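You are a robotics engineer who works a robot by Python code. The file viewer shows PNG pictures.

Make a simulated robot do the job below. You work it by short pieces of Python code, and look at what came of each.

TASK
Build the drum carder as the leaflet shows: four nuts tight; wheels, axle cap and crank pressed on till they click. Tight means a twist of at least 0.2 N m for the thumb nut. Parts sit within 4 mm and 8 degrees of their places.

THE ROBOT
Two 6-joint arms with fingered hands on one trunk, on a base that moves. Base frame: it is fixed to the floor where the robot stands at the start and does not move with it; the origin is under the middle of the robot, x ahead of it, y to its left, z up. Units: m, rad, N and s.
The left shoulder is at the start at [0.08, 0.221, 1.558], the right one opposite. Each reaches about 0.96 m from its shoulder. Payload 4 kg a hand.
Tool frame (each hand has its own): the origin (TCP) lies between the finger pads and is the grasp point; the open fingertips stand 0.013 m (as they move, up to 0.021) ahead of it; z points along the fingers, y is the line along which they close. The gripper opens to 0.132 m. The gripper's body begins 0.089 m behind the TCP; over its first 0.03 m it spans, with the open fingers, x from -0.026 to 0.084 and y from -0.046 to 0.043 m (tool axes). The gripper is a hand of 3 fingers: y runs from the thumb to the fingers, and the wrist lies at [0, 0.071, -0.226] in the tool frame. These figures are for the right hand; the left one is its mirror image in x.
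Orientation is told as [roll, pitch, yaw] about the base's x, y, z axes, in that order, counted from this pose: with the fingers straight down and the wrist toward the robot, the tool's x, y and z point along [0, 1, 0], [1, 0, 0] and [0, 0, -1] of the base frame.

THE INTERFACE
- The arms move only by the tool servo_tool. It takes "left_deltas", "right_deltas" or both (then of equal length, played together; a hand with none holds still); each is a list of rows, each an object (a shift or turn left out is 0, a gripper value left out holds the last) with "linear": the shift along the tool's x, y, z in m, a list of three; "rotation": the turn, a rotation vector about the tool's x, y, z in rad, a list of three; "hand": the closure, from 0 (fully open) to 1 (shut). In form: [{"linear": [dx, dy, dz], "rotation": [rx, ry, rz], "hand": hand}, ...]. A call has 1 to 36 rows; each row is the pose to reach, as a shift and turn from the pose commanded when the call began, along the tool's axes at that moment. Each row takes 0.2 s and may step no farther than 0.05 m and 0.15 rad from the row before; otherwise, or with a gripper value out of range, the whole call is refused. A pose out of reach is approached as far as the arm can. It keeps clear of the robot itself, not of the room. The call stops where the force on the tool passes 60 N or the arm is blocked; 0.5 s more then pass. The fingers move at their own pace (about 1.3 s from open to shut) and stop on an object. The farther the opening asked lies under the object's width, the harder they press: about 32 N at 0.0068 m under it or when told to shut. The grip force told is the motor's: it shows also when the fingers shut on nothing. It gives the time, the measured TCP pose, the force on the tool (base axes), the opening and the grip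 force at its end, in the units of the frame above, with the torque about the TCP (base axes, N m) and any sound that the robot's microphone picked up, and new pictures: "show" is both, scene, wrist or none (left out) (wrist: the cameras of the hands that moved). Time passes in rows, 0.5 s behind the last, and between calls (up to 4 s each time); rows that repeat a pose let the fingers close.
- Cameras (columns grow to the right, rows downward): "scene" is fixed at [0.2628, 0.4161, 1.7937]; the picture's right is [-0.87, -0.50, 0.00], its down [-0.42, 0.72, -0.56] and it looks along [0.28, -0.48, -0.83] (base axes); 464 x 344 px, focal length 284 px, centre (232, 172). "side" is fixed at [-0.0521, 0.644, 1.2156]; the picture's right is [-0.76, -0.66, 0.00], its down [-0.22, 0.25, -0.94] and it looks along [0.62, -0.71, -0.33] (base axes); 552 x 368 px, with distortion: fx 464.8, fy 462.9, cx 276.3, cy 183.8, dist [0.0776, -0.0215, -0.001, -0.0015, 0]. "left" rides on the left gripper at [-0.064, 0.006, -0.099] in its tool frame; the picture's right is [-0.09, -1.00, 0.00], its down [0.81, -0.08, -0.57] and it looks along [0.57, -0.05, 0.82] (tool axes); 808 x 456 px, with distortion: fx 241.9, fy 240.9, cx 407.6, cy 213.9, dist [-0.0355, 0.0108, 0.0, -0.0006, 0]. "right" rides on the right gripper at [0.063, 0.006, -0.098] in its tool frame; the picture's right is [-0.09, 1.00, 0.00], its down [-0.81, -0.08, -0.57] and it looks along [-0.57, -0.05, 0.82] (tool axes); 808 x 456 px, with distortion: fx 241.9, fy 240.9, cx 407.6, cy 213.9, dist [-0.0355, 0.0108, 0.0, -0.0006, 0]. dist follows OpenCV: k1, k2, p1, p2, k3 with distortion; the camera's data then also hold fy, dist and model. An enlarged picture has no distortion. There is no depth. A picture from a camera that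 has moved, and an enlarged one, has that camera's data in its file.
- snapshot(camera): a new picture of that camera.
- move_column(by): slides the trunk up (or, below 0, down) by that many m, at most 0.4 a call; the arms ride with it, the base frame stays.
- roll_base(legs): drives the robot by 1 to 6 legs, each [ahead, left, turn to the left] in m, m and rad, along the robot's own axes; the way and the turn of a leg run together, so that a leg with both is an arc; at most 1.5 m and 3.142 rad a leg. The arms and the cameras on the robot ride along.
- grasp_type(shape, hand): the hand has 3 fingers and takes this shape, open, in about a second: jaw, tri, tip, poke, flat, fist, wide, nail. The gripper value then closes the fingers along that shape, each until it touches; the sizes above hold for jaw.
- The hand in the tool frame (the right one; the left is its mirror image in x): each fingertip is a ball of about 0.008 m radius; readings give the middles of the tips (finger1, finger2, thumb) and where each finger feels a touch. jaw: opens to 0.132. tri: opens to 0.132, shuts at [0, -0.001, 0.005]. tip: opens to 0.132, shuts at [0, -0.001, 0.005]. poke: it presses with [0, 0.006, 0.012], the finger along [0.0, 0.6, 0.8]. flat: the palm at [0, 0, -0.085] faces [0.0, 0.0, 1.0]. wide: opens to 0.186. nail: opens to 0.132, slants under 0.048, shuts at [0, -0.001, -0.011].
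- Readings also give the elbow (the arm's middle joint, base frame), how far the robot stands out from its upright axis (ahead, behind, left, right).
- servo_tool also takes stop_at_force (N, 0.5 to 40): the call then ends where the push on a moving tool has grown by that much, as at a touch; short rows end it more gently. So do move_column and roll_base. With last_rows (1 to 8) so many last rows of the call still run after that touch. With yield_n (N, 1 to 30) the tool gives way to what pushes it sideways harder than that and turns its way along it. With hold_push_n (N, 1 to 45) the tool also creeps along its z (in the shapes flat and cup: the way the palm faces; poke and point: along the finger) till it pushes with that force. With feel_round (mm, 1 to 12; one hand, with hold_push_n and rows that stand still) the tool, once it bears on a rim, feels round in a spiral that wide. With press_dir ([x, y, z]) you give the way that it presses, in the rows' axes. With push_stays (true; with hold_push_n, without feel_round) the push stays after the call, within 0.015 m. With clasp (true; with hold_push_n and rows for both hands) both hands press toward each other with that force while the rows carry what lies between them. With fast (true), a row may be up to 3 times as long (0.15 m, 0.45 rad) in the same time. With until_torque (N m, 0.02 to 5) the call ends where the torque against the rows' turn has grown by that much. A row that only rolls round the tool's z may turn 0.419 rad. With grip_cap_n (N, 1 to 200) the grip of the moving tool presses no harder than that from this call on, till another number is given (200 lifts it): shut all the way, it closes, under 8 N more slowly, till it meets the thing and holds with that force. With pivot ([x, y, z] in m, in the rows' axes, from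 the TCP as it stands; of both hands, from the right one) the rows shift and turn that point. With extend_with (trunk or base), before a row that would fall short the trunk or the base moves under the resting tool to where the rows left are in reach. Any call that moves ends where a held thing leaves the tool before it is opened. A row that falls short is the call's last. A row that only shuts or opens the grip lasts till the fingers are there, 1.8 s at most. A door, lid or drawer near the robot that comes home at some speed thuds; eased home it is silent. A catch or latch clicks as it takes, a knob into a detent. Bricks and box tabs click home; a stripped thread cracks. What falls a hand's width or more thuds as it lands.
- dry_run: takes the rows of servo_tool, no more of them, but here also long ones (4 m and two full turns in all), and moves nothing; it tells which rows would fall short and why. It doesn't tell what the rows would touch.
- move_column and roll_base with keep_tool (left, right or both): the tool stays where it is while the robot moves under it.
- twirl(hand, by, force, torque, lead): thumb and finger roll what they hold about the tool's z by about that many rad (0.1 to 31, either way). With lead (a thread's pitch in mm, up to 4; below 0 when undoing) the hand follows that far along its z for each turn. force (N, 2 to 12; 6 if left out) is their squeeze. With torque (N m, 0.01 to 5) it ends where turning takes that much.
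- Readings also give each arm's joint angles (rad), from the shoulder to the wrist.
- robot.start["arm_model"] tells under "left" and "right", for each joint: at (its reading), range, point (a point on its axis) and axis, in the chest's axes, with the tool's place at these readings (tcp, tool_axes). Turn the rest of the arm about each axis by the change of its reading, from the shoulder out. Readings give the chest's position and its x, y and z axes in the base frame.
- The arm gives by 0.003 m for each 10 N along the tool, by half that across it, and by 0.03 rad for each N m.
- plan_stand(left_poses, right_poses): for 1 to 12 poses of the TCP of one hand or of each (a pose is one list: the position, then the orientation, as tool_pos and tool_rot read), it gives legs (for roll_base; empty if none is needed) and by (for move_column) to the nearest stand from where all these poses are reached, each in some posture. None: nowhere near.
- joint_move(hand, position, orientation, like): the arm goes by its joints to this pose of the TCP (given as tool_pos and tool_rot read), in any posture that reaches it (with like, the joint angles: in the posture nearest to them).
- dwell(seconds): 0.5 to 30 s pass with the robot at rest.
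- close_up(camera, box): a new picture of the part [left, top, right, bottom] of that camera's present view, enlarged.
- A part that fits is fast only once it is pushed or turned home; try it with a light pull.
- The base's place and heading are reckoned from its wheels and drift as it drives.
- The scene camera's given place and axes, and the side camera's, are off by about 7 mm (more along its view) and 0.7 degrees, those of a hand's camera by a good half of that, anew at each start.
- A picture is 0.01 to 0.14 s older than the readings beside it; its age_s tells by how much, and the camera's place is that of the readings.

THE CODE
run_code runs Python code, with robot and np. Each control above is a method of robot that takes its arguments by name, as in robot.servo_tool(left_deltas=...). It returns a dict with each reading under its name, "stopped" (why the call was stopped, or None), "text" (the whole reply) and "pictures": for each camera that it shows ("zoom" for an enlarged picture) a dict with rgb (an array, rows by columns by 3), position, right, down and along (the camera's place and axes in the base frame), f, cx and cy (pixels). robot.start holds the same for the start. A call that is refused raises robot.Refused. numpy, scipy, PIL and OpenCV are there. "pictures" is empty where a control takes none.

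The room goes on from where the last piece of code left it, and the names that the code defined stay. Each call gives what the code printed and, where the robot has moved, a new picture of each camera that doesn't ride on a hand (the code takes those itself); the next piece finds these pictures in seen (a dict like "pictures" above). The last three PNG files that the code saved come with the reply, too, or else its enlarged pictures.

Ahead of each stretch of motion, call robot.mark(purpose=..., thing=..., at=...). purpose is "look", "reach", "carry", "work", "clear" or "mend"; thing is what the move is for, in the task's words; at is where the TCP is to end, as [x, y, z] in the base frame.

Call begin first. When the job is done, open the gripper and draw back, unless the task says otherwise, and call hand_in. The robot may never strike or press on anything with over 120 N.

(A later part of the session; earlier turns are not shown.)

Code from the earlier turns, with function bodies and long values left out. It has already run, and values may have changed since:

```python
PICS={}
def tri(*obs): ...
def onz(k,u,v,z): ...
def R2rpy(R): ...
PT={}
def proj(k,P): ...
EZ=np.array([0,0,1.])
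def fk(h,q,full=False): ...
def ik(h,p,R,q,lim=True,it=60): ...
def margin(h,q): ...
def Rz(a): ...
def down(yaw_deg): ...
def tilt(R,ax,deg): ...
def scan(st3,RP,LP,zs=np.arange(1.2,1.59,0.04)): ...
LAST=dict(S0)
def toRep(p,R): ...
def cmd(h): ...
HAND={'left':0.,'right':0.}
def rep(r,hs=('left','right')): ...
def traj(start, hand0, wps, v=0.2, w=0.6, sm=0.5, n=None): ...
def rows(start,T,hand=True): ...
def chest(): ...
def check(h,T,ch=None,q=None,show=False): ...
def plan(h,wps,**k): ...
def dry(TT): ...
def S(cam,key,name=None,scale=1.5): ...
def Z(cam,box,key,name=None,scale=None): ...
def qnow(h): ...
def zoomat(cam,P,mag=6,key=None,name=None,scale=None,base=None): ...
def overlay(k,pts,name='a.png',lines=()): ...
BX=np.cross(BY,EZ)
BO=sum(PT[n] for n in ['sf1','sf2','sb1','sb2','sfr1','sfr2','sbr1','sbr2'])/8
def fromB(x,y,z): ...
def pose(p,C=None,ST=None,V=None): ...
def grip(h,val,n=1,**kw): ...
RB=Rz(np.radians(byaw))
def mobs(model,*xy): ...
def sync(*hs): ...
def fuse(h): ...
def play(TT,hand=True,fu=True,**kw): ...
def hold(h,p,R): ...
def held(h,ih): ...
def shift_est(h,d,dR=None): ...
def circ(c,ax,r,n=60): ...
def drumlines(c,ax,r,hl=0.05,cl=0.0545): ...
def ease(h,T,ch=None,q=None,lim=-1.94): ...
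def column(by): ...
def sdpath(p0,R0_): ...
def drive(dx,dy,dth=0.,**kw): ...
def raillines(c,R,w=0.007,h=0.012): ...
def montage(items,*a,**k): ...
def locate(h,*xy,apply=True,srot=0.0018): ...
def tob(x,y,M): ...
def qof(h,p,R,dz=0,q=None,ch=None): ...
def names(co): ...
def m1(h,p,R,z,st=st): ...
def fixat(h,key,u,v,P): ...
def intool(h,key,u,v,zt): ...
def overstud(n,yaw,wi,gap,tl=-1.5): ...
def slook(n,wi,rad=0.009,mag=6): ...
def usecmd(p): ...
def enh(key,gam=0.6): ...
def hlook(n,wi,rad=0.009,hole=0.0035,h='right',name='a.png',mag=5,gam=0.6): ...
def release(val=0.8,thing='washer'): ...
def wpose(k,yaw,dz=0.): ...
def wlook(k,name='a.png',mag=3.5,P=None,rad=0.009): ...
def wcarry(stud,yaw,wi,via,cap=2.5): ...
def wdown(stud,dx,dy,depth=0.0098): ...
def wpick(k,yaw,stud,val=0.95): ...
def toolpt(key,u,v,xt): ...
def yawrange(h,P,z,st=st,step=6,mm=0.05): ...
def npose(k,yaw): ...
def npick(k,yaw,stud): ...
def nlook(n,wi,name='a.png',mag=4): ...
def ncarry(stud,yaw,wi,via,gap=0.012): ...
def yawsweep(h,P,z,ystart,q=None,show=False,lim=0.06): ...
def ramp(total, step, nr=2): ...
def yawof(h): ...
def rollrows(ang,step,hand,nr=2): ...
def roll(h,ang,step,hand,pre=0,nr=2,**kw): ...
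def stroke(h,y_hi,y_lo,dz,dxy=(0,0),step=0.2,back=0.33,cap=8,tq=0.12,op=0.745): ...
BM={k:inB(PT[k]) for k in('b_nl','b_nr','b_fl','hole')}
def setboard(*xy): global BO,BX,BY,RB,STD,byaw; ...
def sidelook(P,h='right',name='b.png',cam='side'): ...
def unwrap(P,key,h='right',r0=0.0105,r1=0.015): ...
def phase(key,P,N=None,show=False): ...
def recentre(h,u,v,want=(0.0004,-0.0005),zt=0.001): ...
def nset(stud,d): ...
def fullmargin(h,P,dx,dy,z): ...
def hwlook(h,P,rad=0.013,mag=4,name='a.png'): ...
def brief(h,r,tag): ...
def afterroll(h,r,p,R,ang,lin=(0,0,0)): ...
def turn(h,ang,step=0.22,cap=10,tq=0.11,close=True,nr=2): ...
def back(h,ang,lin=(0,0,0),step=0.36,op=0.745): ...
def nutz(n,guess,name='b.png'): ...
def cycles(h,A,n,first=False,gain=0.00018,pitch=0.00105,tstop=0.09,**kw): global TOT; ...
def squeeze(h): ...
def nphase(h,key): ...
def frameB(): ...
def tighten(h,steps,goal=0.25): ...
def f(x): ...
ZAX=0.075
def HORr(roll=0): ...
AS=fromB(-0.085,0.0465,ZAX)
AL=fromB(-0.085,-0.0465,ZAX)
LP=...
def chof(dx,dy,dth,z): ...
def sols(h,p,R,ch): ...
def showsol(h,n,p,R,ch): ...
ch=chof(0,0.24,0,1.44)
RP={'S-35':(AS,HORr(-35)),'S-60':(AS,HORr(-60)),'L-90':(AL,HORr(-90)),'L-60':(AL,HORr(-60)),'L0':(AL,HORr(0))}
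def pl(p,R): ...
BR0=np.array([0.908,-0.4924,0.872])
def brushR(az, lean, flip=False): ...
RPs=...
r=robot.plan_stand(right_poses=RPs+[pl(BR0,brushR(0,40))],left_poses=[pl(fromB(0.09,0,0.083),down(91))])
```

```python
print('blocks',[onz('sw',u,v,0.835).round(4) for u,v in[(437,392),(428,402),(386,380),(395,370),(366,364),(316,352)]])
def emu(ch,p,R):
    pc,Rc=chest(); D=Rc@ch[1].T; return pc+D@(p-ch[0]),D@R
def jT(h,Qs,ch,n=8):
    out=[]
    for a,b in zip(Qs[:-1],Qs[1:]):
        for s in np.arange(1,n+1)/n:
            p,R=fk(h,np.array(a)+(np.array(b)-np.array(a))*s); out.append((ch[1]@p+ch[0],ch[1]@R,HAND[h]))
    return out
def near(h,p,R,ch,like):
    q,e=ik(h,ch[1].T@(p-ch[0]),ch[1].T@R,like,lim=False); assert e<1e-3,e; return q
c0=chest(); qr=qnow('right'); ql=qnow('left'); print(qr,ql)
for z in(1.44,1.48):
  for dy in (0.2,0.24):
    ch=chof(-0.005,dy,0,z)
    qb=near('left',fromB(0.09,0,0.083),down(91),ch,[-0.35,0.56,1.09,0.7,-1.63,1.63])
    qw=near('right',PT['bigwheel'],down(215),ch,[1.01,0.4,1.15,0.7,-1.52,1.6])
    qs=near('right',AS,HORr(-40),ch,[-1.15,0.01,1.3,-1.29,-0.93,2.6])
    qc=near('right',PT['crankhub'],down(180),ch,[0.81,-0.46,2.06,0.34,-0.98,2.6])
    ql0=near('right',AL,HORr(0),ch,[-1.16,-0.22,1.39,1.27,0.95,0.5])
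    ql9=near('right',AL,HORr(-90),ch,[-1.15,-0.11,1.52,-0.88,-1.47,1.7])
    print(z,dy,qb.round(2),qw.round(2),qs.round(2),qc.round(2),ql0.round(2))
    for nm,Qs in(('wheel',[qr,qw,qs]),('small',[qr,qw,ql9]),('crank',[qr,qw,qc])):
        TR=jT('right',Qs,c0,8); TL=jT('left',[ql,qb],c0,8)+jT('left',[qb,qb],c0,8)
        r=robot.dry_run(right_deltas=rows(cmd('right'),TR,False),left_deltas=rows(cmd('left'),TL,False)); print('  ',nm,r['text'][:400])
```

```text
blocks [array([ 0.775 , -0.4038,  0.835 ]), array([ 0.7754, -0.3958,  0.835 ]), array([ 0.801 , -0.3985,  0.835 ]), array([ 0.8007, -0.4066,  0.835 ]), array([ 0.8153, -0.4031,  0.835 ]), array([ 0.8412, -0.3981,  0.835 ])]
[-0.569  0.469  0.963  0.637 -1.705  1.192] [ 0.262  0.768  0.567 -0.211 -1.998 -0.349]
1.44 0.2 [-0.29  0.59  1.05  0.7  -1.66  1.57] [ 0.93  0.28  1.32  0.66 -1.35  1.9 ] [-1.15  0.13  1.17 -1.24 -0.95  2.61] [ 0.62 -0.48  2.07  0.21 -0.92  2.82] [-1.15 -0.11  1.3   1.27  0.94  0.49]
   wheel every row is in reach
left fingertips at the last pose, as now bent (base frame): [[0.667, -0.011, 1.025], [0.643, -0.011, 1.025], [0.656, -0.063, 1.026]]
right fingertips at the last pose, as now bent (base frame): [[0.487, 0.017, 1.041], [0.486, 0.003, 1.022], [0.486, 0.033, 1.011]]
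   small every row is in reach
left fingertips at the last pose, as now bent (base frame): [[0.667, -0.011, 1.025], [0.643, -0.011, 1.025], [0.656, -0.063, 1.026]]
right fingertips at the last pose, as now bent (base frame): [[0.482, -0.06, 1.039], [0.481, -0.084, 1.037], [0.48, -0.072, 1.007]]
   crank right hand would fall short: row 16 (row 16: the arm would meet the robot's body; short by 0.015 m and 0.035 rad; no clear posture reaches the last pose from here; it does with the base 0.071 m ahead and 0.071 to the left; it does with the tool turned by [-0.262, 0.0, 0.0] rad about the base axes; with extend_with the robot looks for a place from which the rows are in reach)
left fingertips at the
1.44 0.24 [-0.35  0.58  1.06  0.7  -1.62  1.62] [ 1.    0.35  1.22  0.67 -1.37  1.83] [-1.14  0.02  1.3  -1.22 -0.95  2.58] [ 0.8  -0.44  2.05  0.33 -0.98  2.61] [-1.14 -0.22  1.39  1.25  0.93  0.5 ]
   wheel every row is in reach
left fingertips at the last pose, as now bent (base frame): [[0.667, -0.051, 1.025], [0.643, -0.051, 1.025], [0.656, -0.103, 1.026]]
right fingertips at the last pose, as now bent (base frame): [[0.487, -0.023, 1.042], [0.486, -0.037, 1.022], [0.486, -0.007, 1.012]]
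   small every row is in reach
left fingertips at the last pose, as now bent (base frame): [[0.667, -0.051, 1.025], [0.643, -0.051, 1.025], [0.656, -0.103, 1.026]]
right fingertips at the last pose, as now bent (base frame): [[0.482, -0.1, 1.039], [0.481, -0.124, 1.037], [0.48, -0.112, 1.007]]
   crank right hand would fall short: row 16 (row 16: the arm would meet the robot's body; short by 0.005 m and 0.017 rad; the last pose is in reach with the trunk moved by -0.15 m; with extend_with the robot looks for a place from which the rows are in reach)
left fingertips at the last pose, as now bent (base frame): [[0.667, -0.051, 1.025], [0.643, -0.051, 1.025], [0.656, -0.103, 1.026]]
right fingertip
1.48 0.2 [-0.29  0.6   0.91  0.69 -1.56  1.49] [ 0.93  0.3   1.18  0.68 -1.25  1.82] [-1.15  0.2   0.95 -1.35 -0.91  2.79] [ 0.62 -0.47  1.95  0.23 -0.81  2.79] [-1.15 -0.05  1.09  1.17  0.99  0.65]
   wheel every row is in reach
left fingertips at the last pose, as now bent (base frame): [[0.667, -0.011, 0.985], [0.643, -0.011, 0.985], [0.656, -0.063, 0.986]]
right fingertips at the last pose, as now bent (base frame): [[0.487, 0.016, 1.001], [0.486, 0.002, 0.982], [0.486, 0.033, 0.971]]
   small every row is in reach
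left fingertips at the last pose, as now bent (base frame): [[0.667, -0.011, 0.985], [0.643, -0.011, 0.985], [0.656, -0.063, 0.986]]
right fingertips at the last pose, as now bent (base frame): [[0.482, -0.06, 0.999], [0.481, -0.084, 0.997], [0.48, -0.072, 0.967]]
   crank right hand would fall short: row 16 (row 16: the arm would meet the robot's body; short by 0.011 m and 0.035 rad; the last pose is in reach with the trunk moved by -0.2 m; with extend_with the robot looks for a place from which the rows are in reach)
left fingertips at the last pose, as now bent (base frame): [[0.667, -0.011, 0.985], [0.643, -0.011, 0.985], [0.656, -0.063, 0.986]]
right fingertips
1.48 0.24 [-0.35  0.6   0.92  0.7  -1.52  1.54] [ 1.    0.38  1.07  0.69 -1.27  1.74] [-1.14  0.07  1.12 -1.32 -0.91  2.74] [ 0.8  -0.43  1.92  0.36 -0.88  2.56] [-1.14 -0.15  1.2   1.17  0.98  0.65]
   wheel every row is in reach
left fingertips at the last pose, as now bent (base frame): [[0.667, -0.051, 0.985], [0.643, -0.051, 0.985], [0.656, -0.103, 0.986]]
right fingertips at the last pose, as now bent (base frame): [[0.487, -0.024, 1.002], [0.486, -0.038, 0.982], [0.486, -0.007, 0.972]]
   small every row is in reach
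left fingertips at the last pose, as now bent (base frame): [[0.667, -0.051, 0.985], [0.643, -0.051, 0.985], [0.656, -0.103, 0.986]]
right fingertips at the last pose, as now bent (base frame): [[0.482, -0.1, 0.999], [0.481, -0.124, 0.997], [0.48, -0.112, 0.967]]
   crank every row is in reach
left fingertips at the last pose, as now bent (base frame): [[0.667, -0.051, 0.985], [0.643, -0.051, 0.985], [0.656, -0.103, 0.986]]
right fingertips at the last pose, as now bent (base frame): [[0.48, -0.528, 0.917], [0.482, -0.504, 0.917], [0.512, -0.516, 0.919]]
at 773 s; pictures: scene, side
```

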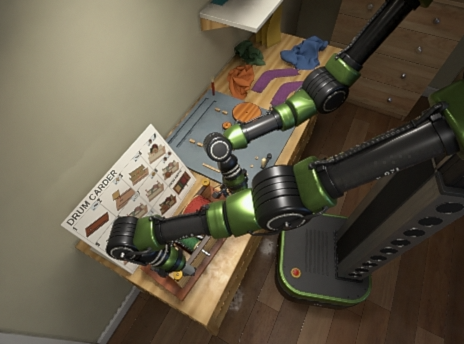

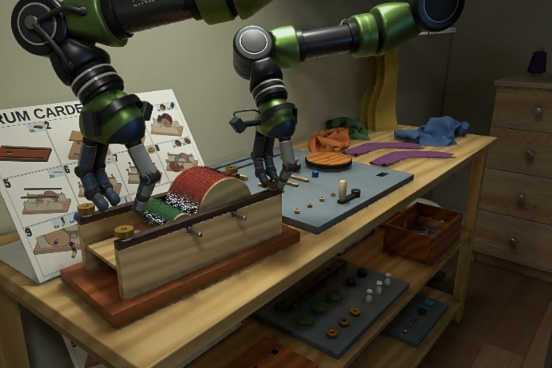

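```python
pc,Rc=cmd('right'); pl_,Rl=cmd('left')
RW=down(229); WB=PT['bigwheel'].copy()
TR=[(pc,Rc,0.72)]*2+traj((pc,Rc),0.72,[(pc+[0,-0.003,0.035],down(-22),0.72,0.12),(np.array([0.56,-0.16,0.995]),down(-70),0.5),(WB+[0,0,0.135],RW,0.0)],v=0.23,w=0.7)
TR=ease('right',TR); check('right',TR)
TL=plan('left',[(pl_+[0.02,-0.02,0.02],down(50),0.6),(np.array([0.60,0.20,1.07]),down(91),0.1),(np.array([0.63,0.17,1.09]),down(91),0.0)],v=0.2,w=0.6)
TL=ease('left',TL); check('left',TL,show=True)
TL=[(pl_,Rl,HAND['left'])]*4+TL
dry({'right':TR,'left':TL}); print(len(TR),len(TL))
```

```text
check right 20 rows; margin(row,joint) (np.float64(0.275), 4, 4) max dq 0.13 ik err 0.0 q end [ 0.54  0.11  1.59  0.6  -1.34  2.08]
    0 [0.5143 0.3192 0.9753] [ 0.26  0.8   0.5  -0.19 -1.97 -0.31] 0.0 elbow [0.3183 0.1592 1.3287]
    1 [0.5211 0.3198 0.9762] [ 0.26  0.81  0.5  -0.15 -1.96 -0.24] 0.0 elbow [0.3191 0.1603 1.3303]
    2 [0.5313 0.3208 0.9778] [ 0.26  0.81  0.5  -0.08 -1.94 -0.13] 0.0 elbow [0.3192 0.1614 1.3312]
    3 [0.5404 0.3205 0.9803] [ 0.26  0.81  0.52 -0.   -1.94 -0.01] 0.0 elbow [0.3181 0.1616 1.3303]
    4 [0.5479 0.3192 0.9834] [ 0.27  0.8   0.55  0.07 -1.93  0.11] 0.0 elbow [0.316  0.1611 1.3277]
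    5 [0.5577 0.3151 0.9886] [ 0.26  0.78  0.61  0.16 -1.93  0.25] 0.0 elbow [0.3125 0.158  1.3219]
    6 [0.5691 0.3056 0.9972] [ 0.25  0.75  0.68  0.25 -1.94  0.39] 0.0 elbow [0.3087 0.1517 1.314 ]
    7 [0.5834 0.2916 1.0089] [ 0.24  0.72  0.77  0.35 -1.94  0.56] 0.0 elbow [0.3053 0.1432 1.3056]
    8 [0.595  0.2743 1.0218] [ 0.22  0.7   0.86  0.44 -1.94  0.73] 0.0 elbow [0.3026 0.1349 1.2983]
    9 [0.6035 0.2542 1.0359] [ 0.19  0.67  0.94  0.53 -1.94  0.9 ] 0.0 elbow [0.3002 0.1263 1.2918]
    10 [0.6115 0.2355 1.0492] [ 0.17  0.65  1.01  0.6  -1.93  1.06] 0.0 elbow [0.2984 0.1184 1.2864]
    11 [0.6188 0.2151 1.0629] [ 0.14  0.64  1.06  0.65 -1.92  1.21] 0.0 elbow [0.2991 0.1107 1.2834]
    12 [0.6231 0.1917 1.0768] [ 0.11  0.65  1.09  0.68 -1.94  1.31] 0.0 elbow [0.3054 0.1036 1.2856]
    13 [0.6291 0.1757 1.0866] [ 0.08  0.67  1.08  0.69 -1.96  1.35] 0.0 elbow [0.3133 0.099  1.2904]
    14 [0.63 0.17 1.09] [ 0.07  0.67  1.07  0.69 -1.97  1.36] 0.0 elbow [0.3166 0.0975 1.2927]
 check left 15 rows; margin(row,joint) (np.float64(0.037), 14, 4) max dq 0.17 ik err 0.0 q end [ 0.07  0.67  1.07  0.69 -1.97  1.36]
 dry: every row is in reach
left fingertips at the last pose, as now bent (base frame): [[0.638, 0.198, 1.086], [0.614, 0.197, 1.085], [0.627, 0.146, 1.086]]
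right fingertips at the last pose, as now bent (base frame): [[0.689, -0.464, 0.975], [0.673, -0.447, 0.975], [0.701, -0.432, 0.977]]
20 19
at 773 s; pictures: scene, side
```

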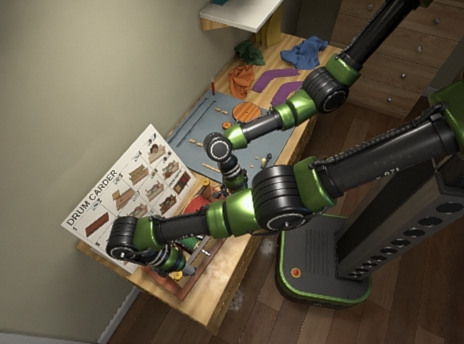

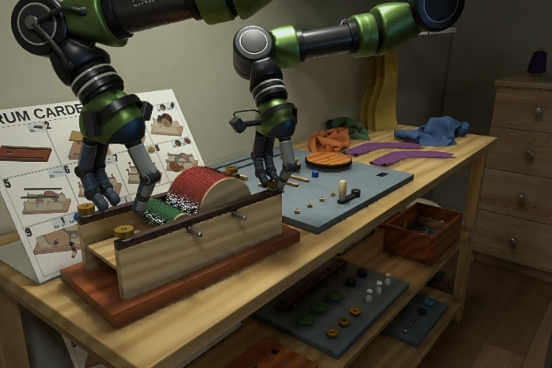

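```python
robot.mark(purpose='reach',thing='large wheel',at=[float(x) for x in WB])
r=play({'right':TR,'left':TL})
if not r['stopped']:
    r=robot.grasp_type(shape='wide',hand='right'); rep(r,['right']); HAND['right']=0.0; print(LAST['right_fingertips'])
    r=column(1.475-LAST['chest position'][2])
    S('right','hw',name='a.png',scale=1.4); overlay('hw',{'big':WB},'a.png',[circ(WB,EZ,0.069)])
    zoomat('side',WB+[0,0,0.03],mag=4,key='sw',name='b.png',scale=2)
```

```text
t 779.0 stopped: None | chest z 1.5628
  right [ 0.6936 -0.4457  0.9789] rpy [   0.46   -0.52 -130.6 ] F [-0.1, 0.2, -1.0] T [-0.03, -0.04, -0.03] w 0.1313 gf 0.0 q [ 0.53  0.09  1.63  0.59 -1.35  2.09]
  left [0.6294 0.1698 1.0893] rpy [-0.06 -0.06 90.74] F [0.2, -0.3, -0.9] T [0.01, 0.01, 0.0] w 0.1315 gf 0.0 q [ 0.07  0.66  1.1   0.7  -1.98  1.36]
  > left joints allow a turn about the tool's z of: [0.0, -1.745]
  > right joints allow a turn about the tool's z of: [0.698, -1.047]
t 779.9 stopped: None | chest z 1.5628
  right [ 0.6936 -0.4458  0.9789] rpy [   0.46   -0.52 -130.6 ] F [0.1, 0.4, -0.4] T [0.0, -0.01, 0.0] w 0.1857 gf 0.1 q [ 0.53  0.09  1.63  0.59 -1.35  2.09]
[[0.0117, 0.1023, -0.0113], [-0.0126, 0.1005, -0.0119], [-0.0009, -0.1026, -0.0141]]
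t 781.4 stopped: None | chest z 1.4757
  left [0.6296 0.1698 1.0022] rpy [-0.06 -0.06 90.74] F [0.8, 0.2, 0.7] T [-0.03, -0.04, 0.01] w 0.1315 gf 0.0 q [ 0.07  0.66  1.1   0.7  -1.98  1.36]
  right [ 0.6929 -0.4468  0.8928] rpy [   0.46   -0.52 -130.6 ] F [-0.6, 0.2, 0.1] T [-0.01, 0.05, 0.02] w 0.1857 gf 0.1 q [ 0.53  0.09  1.63  0.59 -1.36  2.09]
at 781 s; pictures: scene, side, a.png, b.png
```

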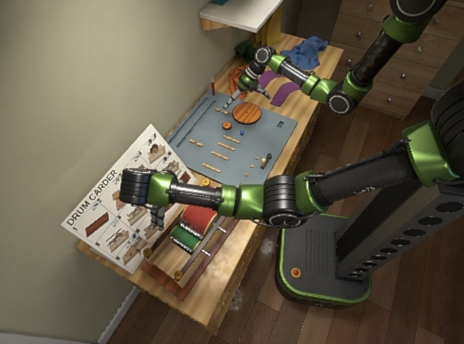

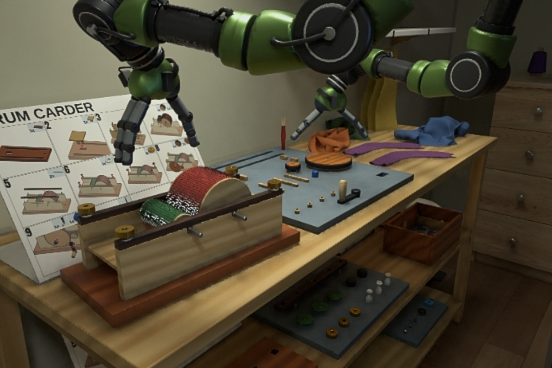

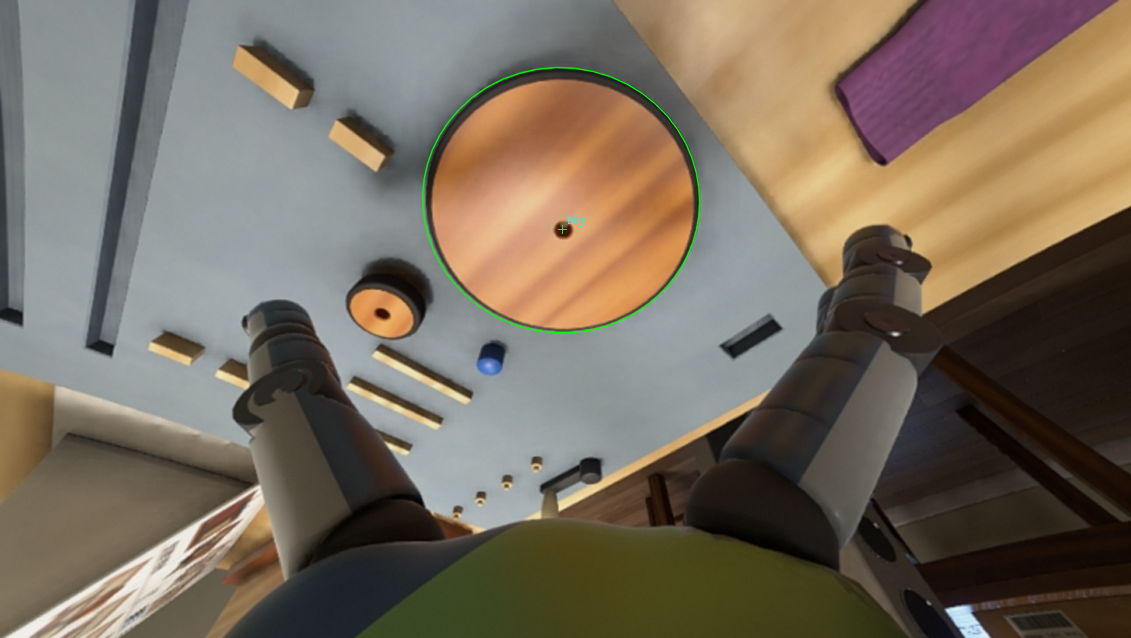

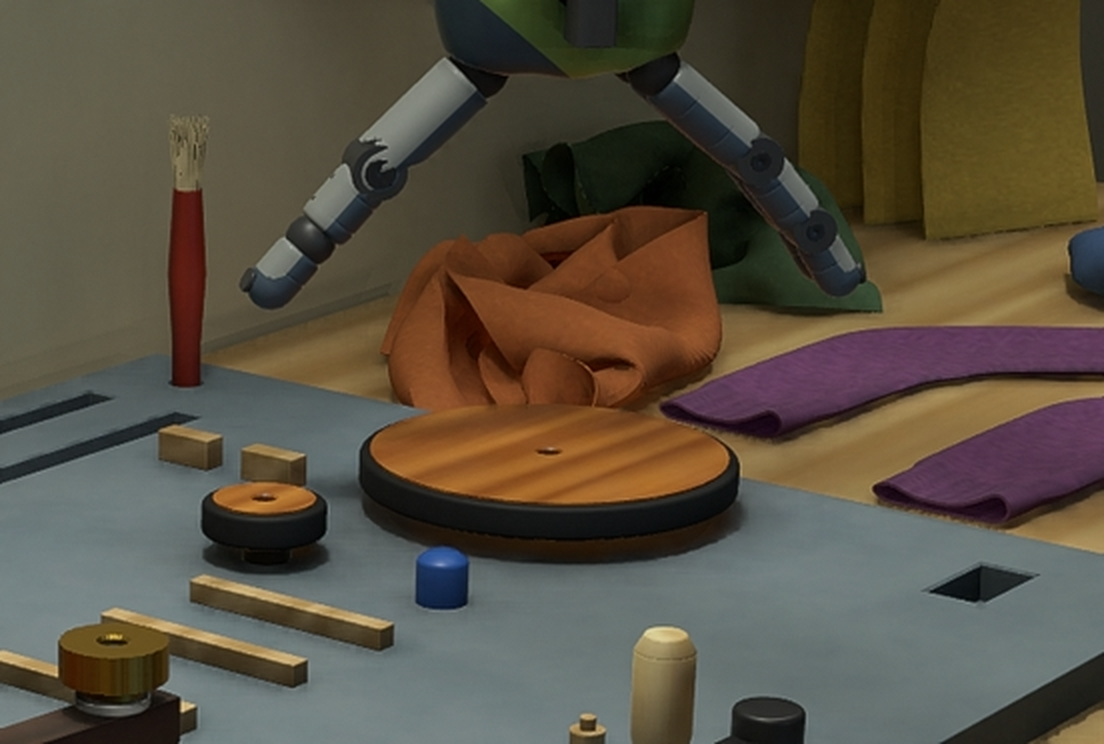

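```python
p=WB+[0,0,0.014]
r=play({'right':plan('right',[(p,RW,0.185)],v=0.08,sm=0.3)}); print(LAST['right_fingertips'])
z=zoomat('right',WB,mag=2,key='hw',scale=1.4); usecmd(z); overlay('hw',{'':WB},'a.png',[circ(WB,EZ,0.069)]); print(proj('hw',WB))
pc,Rc=cmd('right'); tp=[pc+Rc@np.array(t) for t in LAST['right_fingertips']]
zoomat('side',WB+[0,0,0.005],mag=6,key='sw',scale=2.2); enh('sw',0.6); vd=WB-pose(PICS['sw'])[0]
overlay('sw',{'':WB},'b.png',[circ(t,vd/np.linalg.norm(vd),0.0085) for t in tp]+[circ(WB-[0,0,d],EZ,0.069) for d in(0,0.012)]); print(proj('sw',WB),proj('sw',WB-[0,0,0.001])-proj('sw',WB))
```

```text
t 782.8 stopped: None | chest z 1.4755
  right [ 0.6955 -0.445   0.8529] rpy [  -0.11    0.06 -131.11] F [-0.5, -0.2, -0.2] T [-0.02, -0.03, 0.0] w 0.1239 gf 0.1 q [ 0.53  0.1   1.51  0.62 -1.25  2.02]
  > right joints allow a turn about the tool's z of: [0.698, -1.396]
[[0.0124, 0.076, 0.0035], [-0.012, 0.0772, 0.0022], [-0.0003, -0.073, 0.0033]]
[564.6834 313.9448]
[612.9689 426.9556] [-0.181   4.3527]
at 783 s; pictures: scene, side, a.png, b.png
```

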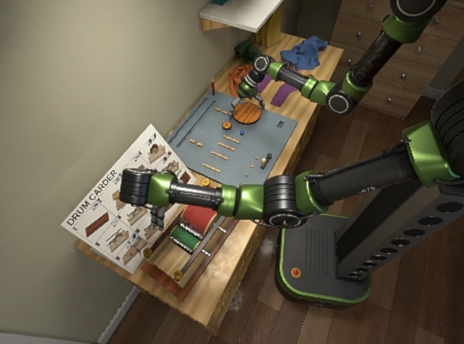

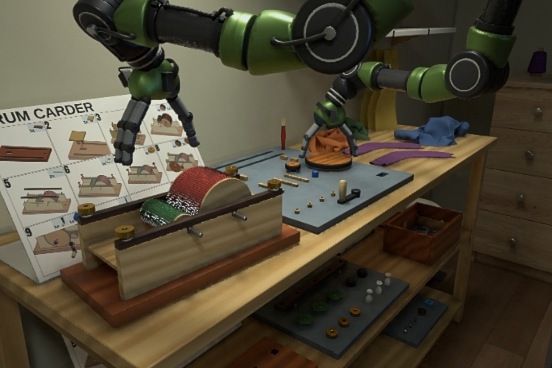

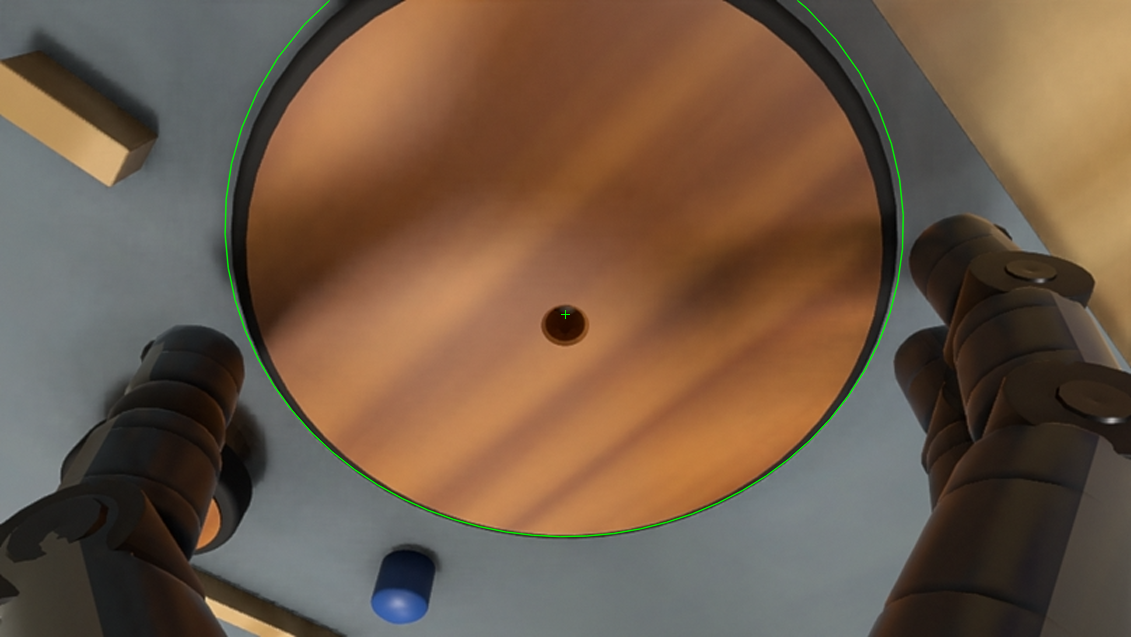

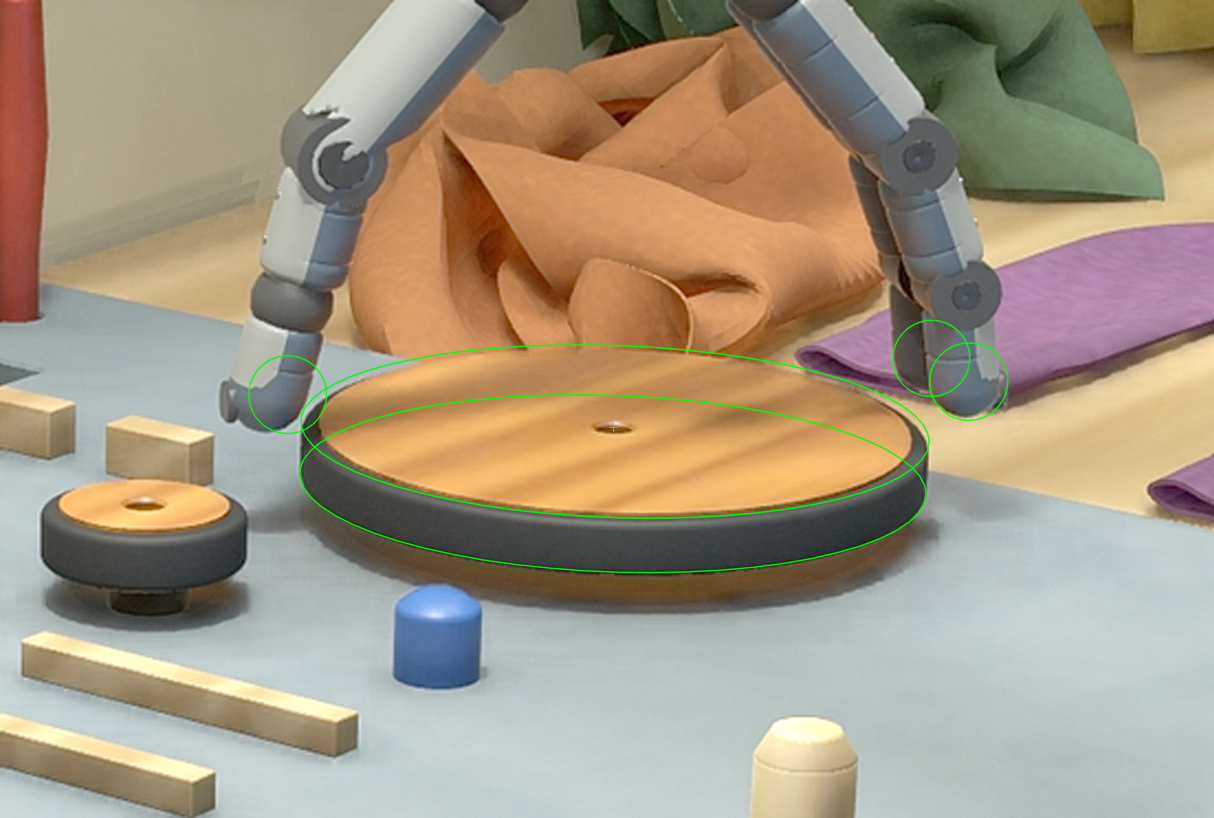

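```python
shift_est('right',[0,0,-0.0008]); z=PICS['hw']; usecmd(z); fixat('right','hw',565,325,WB)
p=WB+[0,0,-0.0013]-RW@np.array([0,0.0005,0])
pc,Rc=cmd('right')
T=[(pc,Rc,0.10)]+traj((pc,Rc),0.10,[(p,RW,0.10)],v=0.03,sm=0.3)
r=play({'right':T},fu=False,stop_at_force=4); print(LAST['right_fingertips'])
if not r['stopped']:
    r=grip('right',1.0,n=2,grip_cap_n=200)
pc,Rc=cmd('right'); tp=[pc+Rc@np.array(t) for t in LAST['right_fingertips']]
zoomat('side',WB+[0,0,0.005],mag=6,key='sw',scale=2.2); enh('sw',0.6)
overlay('sw',{'':WB},'b.png',[circ(t,vd/np.linalg.norm(vd),0.0085) for t in tp])
```

```text
shift est mm [ 1.6 -1.6  0. ]
t 784.9 stopped: None | chest z 1.4755
  right [ 0.6948 -0.4434  0.8394] rpy [  -0.11    0.06 -131.11] F [-1.1, 0.3, 0.3] T [-0.02, -0.01, 0.02] w 0.1665 gf 0.1 q [ 0.53  0.1   1.47  0.63 -1.22  2.  ]
  > right joints allow a turn about the tool's z of: [0.698, -1.396]
[[0.0113, 0.0917, -0.0064], [-0.012, 0.0915, -0.0061], [0.0006, -0.0927, -0.0083]]
t 786.7 stopped: None | chest z 1.4756
  right [ 0.6944 -0.4432  0.8388] rpy [   0.      0.29 -131.11] F [0.6, 2.0, 2.2] T [0.1, -0.03, 0.01] w 0.1327 gf 32.0 q [ 0.53  0.1   1.47  0.63 -1.22  2.  ]
  > left_mean force: [-0.16, -0.05, -0.02]
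  > right_mean force: [0.57, 0.55, 0.85]
  > right_touch: [[0.0103, 0.0724, -0.0007], [-0.0097, 0.0719, -0.0007], [-0.0006, -0.0656, -0.0005]]
  > right joints allow a turn about the tool's z of: [0.698, -1.396]
  tips [[0.0117, 0.0773, 0.0023], [-0.0112, 0.0767, 0.0033], [0.0002, -0.0722, 0.0053]]
at 787 s; pictures: scene, side, b.png
```

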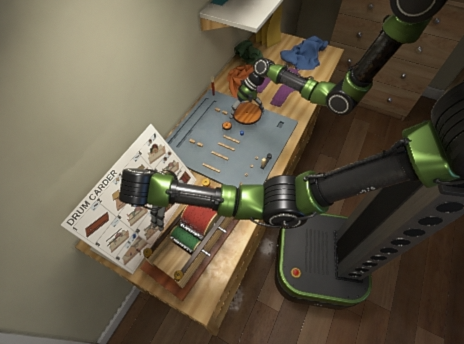

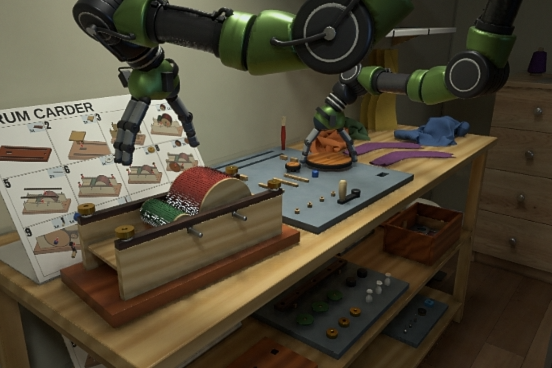

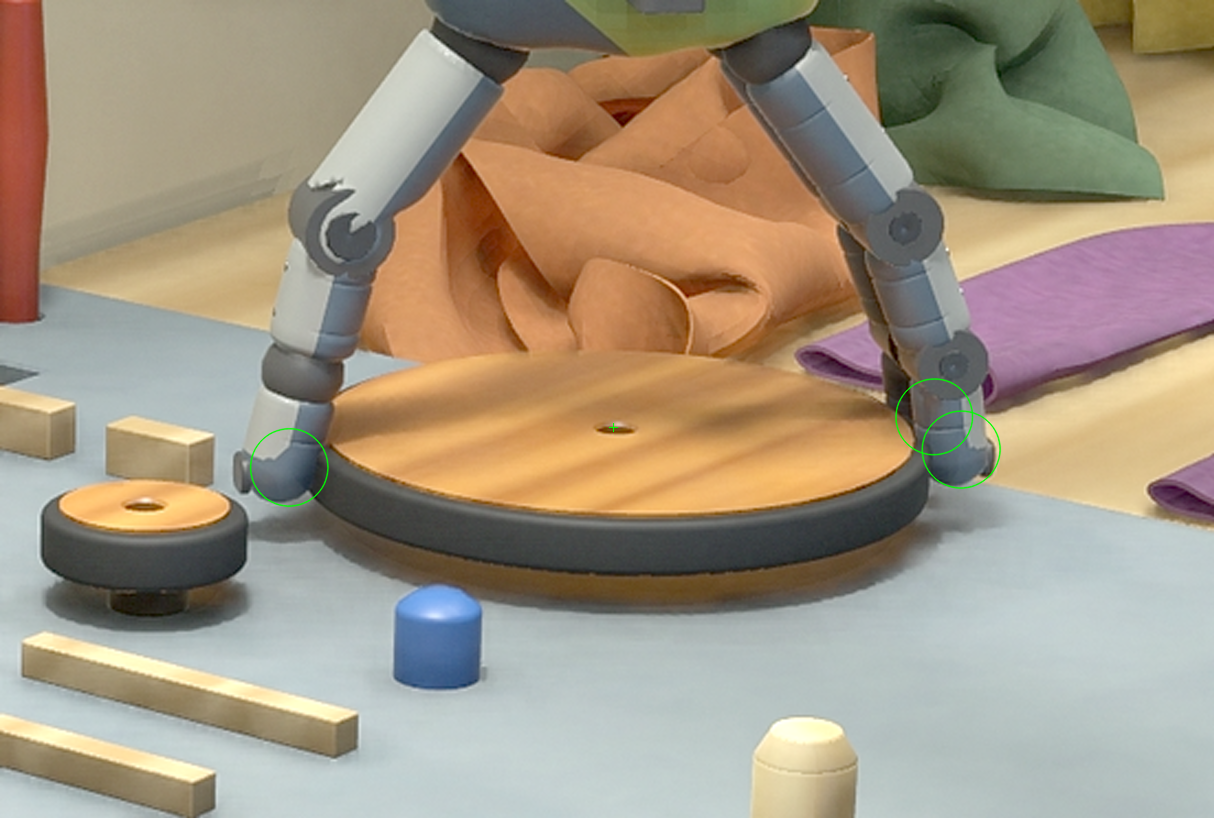

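```python
pc,Rc=cmd('right')
robot.mark(purpose='carry',thing='large wheel',at=[float(x) for x in AS])
r=play({'right':plan('right',[(pc+[0,0,0.012],Rc,None,0.03),(pc+[0,0,0.085],Rc,None,0.12)],sm=0.4)},fu=False); print(LAST['right_fingertips'])
pc,Rc=cmd('right'); W=pc+Rc@np.array([0,0.0025,-0.001])
z=S('right','hw',scale=1.4); usecmd(z); overlay('hw',{'':W},'a.png',[circ(W,Rc[:,2],0.065)]); print(proj('hw',W))
zoomat('side',W-[0,0,0.03],mag=5,key='sw',scale=2.2); enh('sw',0.6)
overlay('sw',{'':W},'b.png',[circ(W,Rc[:,2],0.065)]); print(proj('sw',W))
```

```text
t 788.7 stopped: None | chest z 1.4755
  right [ 0.6935 -0.4452  0.9228] rpy [   0.06    0.17 -131.05] F [-0.2, 0.1, -0.8] T [-0.02, 0.02, -0.01] w 0.1325 gf 31.9 q [ 0.53  0.1   1.71  0.59 -1.42  2.14]
  > right_touch: [[0.0105, 0.072, -0.0007], [-0.0106, 0.072, -0.0009], [-0.0007, -0.0651, 0.0001]]
  > right joints allow a turn about the tool's z of: [0.698, -0.873]
[[0.0124, 0.0779, 0.0031], [-0.0122, 0.0774, 0.0034], [-0.0003, -0.0707, 0.0047]]
[573.6243 281.5058]
[611.1801 297.3752]
at 789 s; pictures: scene, side, a.png, b.png
```

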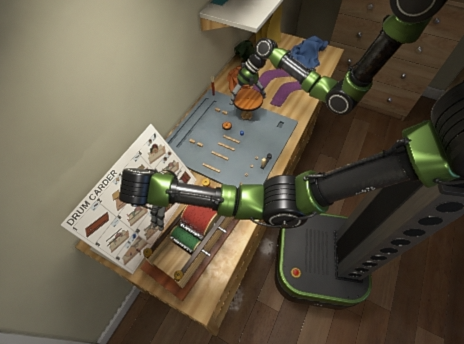

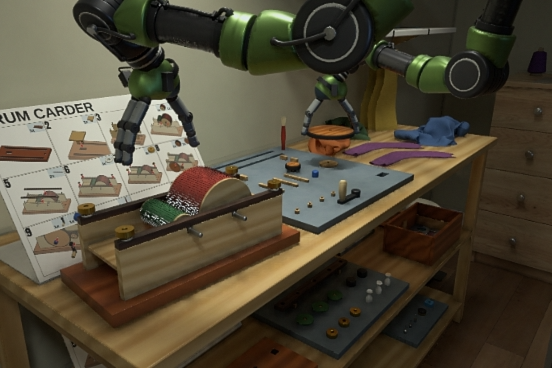

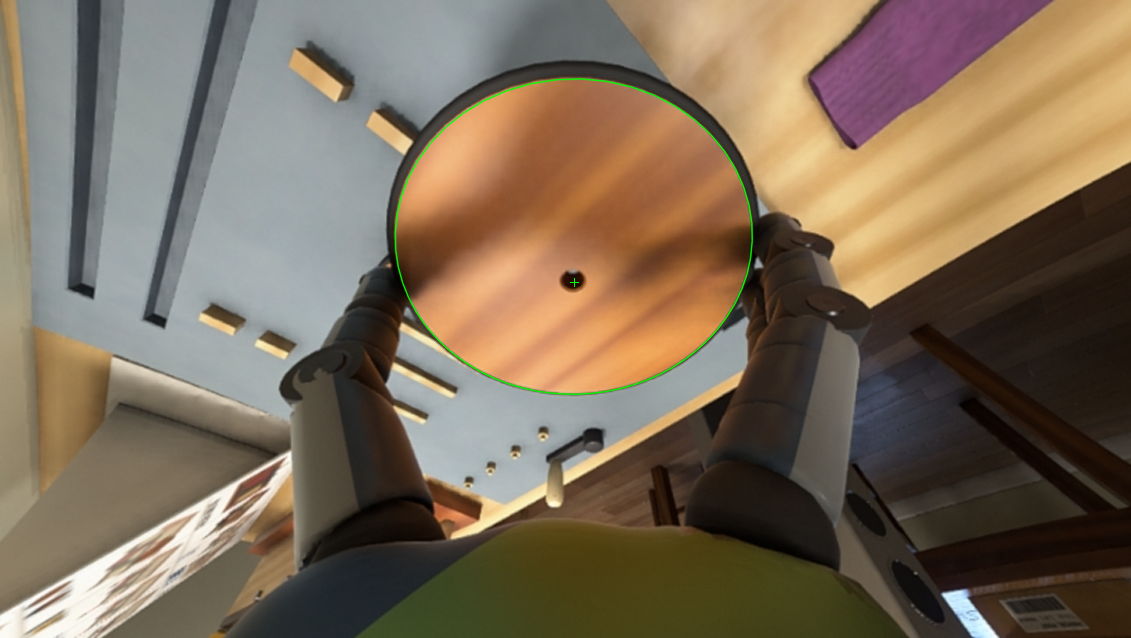

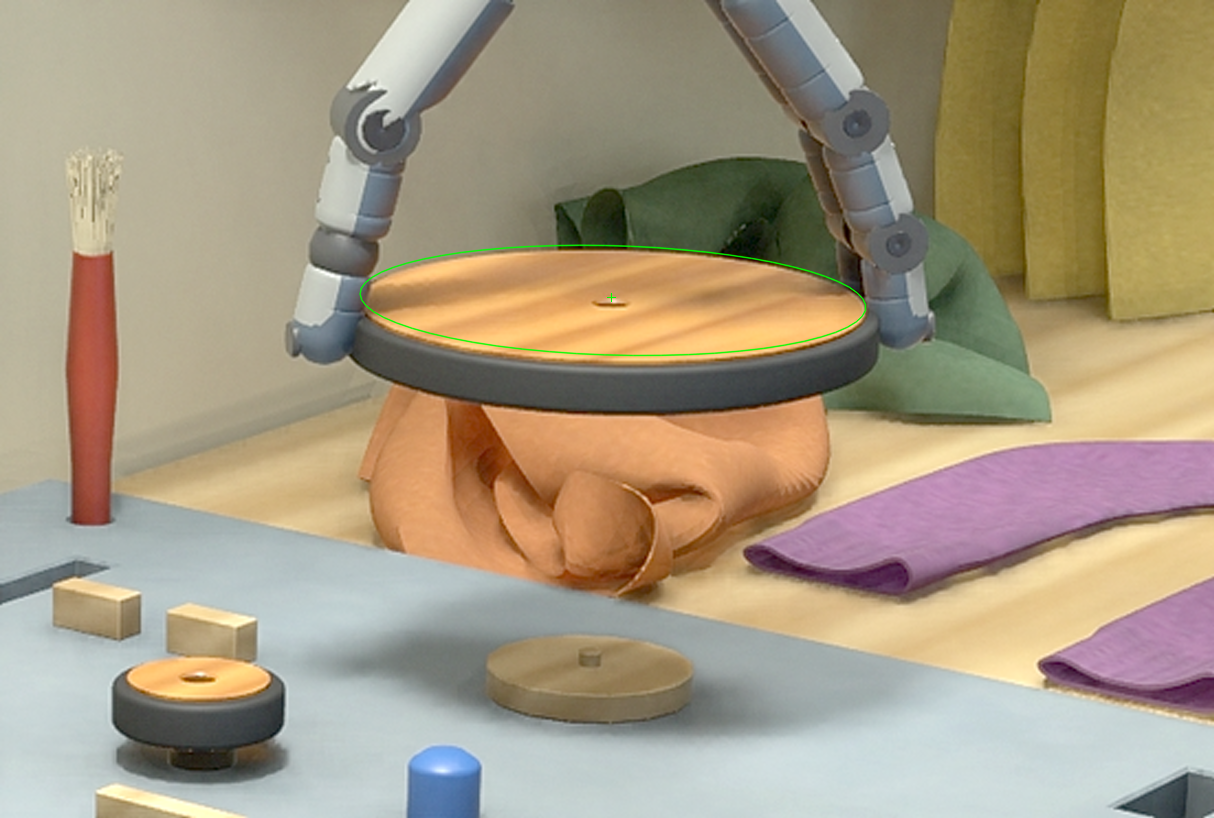

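```python
z=Z('scene',[200,170,420,334],'bs',scale=2.4); enh('bs',0.6)
P,res=tri(('bs',*(np.array([(297-200),(272-170)])*z['rgb'].shape[1]/220*2.4)),('r0',706,77)); print(P,res)
bx,by,bth=LAST['robot x, y, heading']
def foot(x,y,th,z,a=0.29,b=0.25): return [np.r_[np.array([x,y])+Rz(th)[:2,:2]@np.array(c),z] for c in[(a,b),(a,-b),(-a,-b),(-a,b),(a,b)]]
overlay('bs',{'':P},'a.png',[foot(bx,by,bth,P[2]-0.02),foot(bx,by+0.27,bth,P[2]-0.02),[np.array([0.402-0.026*y,y,P[2]-0.02]) for y in(-0.8,0.45)]])
S('left','l1x',name='b.png',scale=1.4)
```

```text
[ 0.1761 -0.0743  0.2556] [1.6, 1.6]
at 789 s; pictures: a.png, b.png
```

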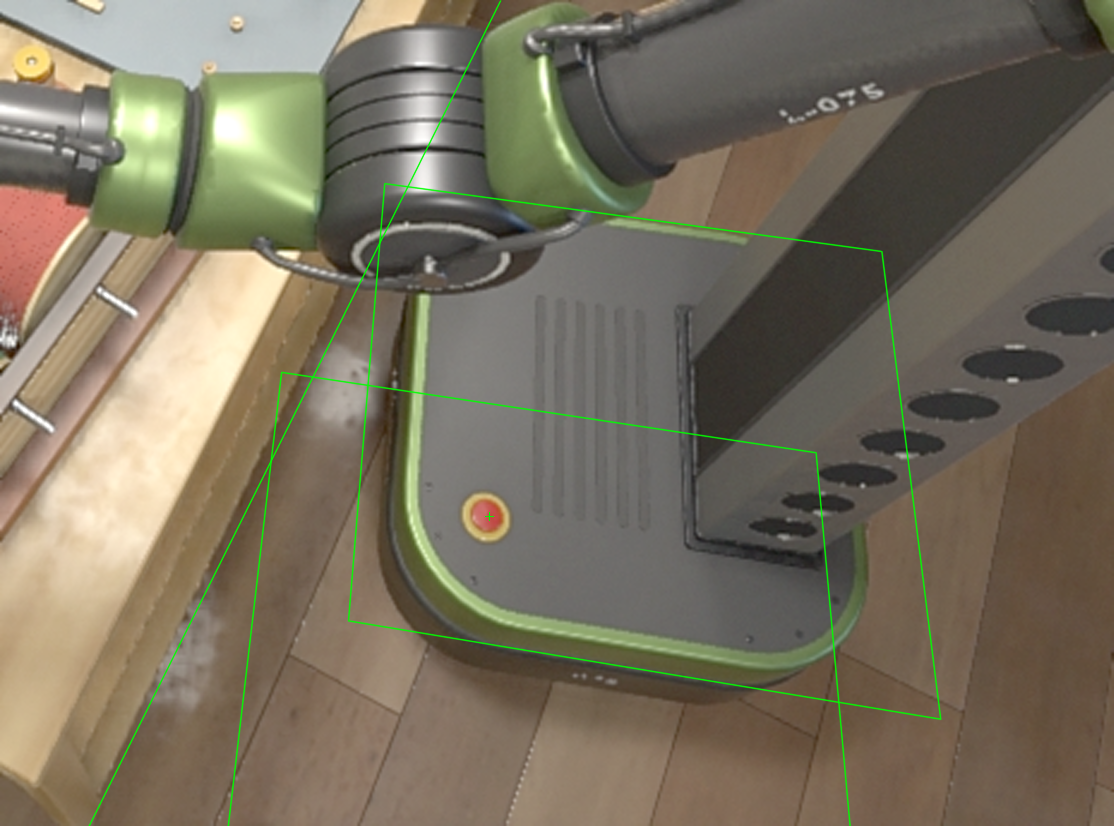

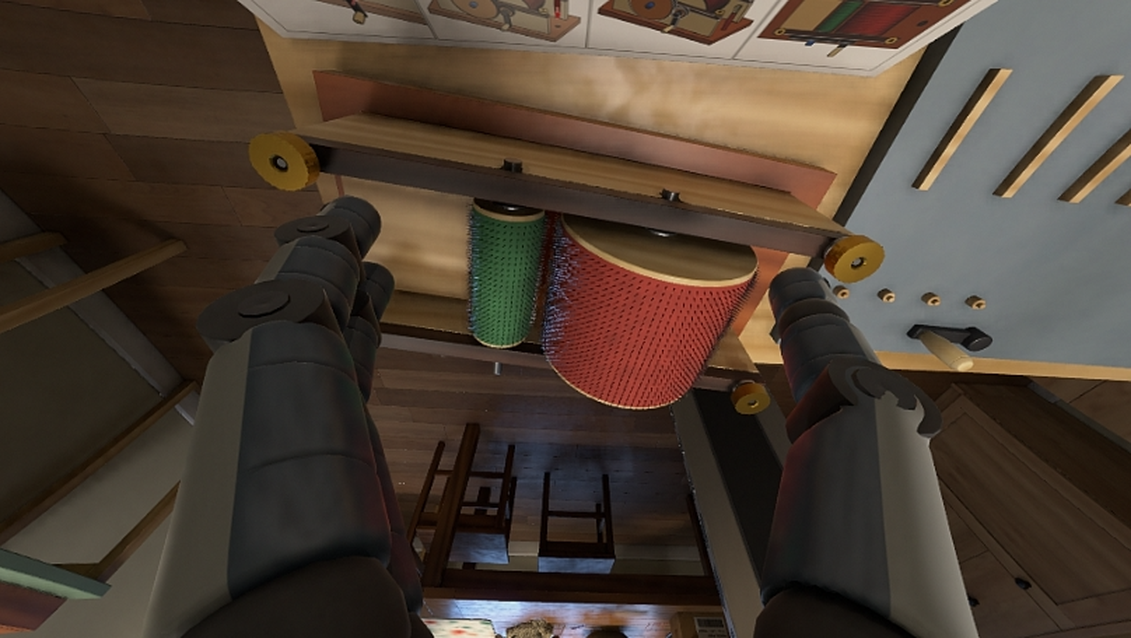

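```python
robot.mark(purpose='carry',thing='large wheel',at=[float(x) for x in cmd('right')[0]+[0,0.27,0]])
r=drive(-0.006,0.27,keep_tool='left'); print(LAST['right_fingertips'])
it=[('right',n,PT[n]) for n in 'cap crankhub smallwheel mat_front_left mat_front_right'.split()]
it+=[('left',n,PT[n]) for n in 'cap crankhub smallwheel mat_front_left'.split()]
it+=[(c,'c_'+n,BO+RB@BM[n]) for c in('left','side') for n in 'b_nl b_nr b_fl'.split()]+[(c,'c_b_fr',fromB(0.09,-0.195,0)) for c in('left','scene')]+[('scene','c_b_nl',BO+RB@BM['b_nl'])]
montage(it,'a.png',half=70)
```

```text
t 795.4 stopped: None | chest z 1.4754
  left [0.6278 0.1708 1.0024] rpy [-0.17 -0.11 91.02] F [-0.5, -0.1, 0.3] T [0.01, -0.02, 0.05] w 0.1315 gf 0.0 q [-0.39  0.5   1.37  0.71 -1.77  1.79]
  right [ 0.6895 -0.1728  0.9226] rpy [  -0.06    0.11 -130.88] F [-0.1, -0.6, -1.4] T [0.01, 0.0, 0.01] w 0.1325 gf 31.7 q [ 0.53  0.1   1.71  0.59 -1.42  2.14]
  > right_touch: [[0.011, 0.0725, -0.0013], [-0.0098, 0.0726, -0.0005], [-0.0003, -0.0644, 0.0002]]
[0.0703, 0.0201, 0.368]
[[0.0119, 0.0765, 0.0029], [-0.0118, 0.0768, 0.0023], [-0.0004, -0.0722, 0.0046]]
at 795 s; pictures: scene, side, a.png
```

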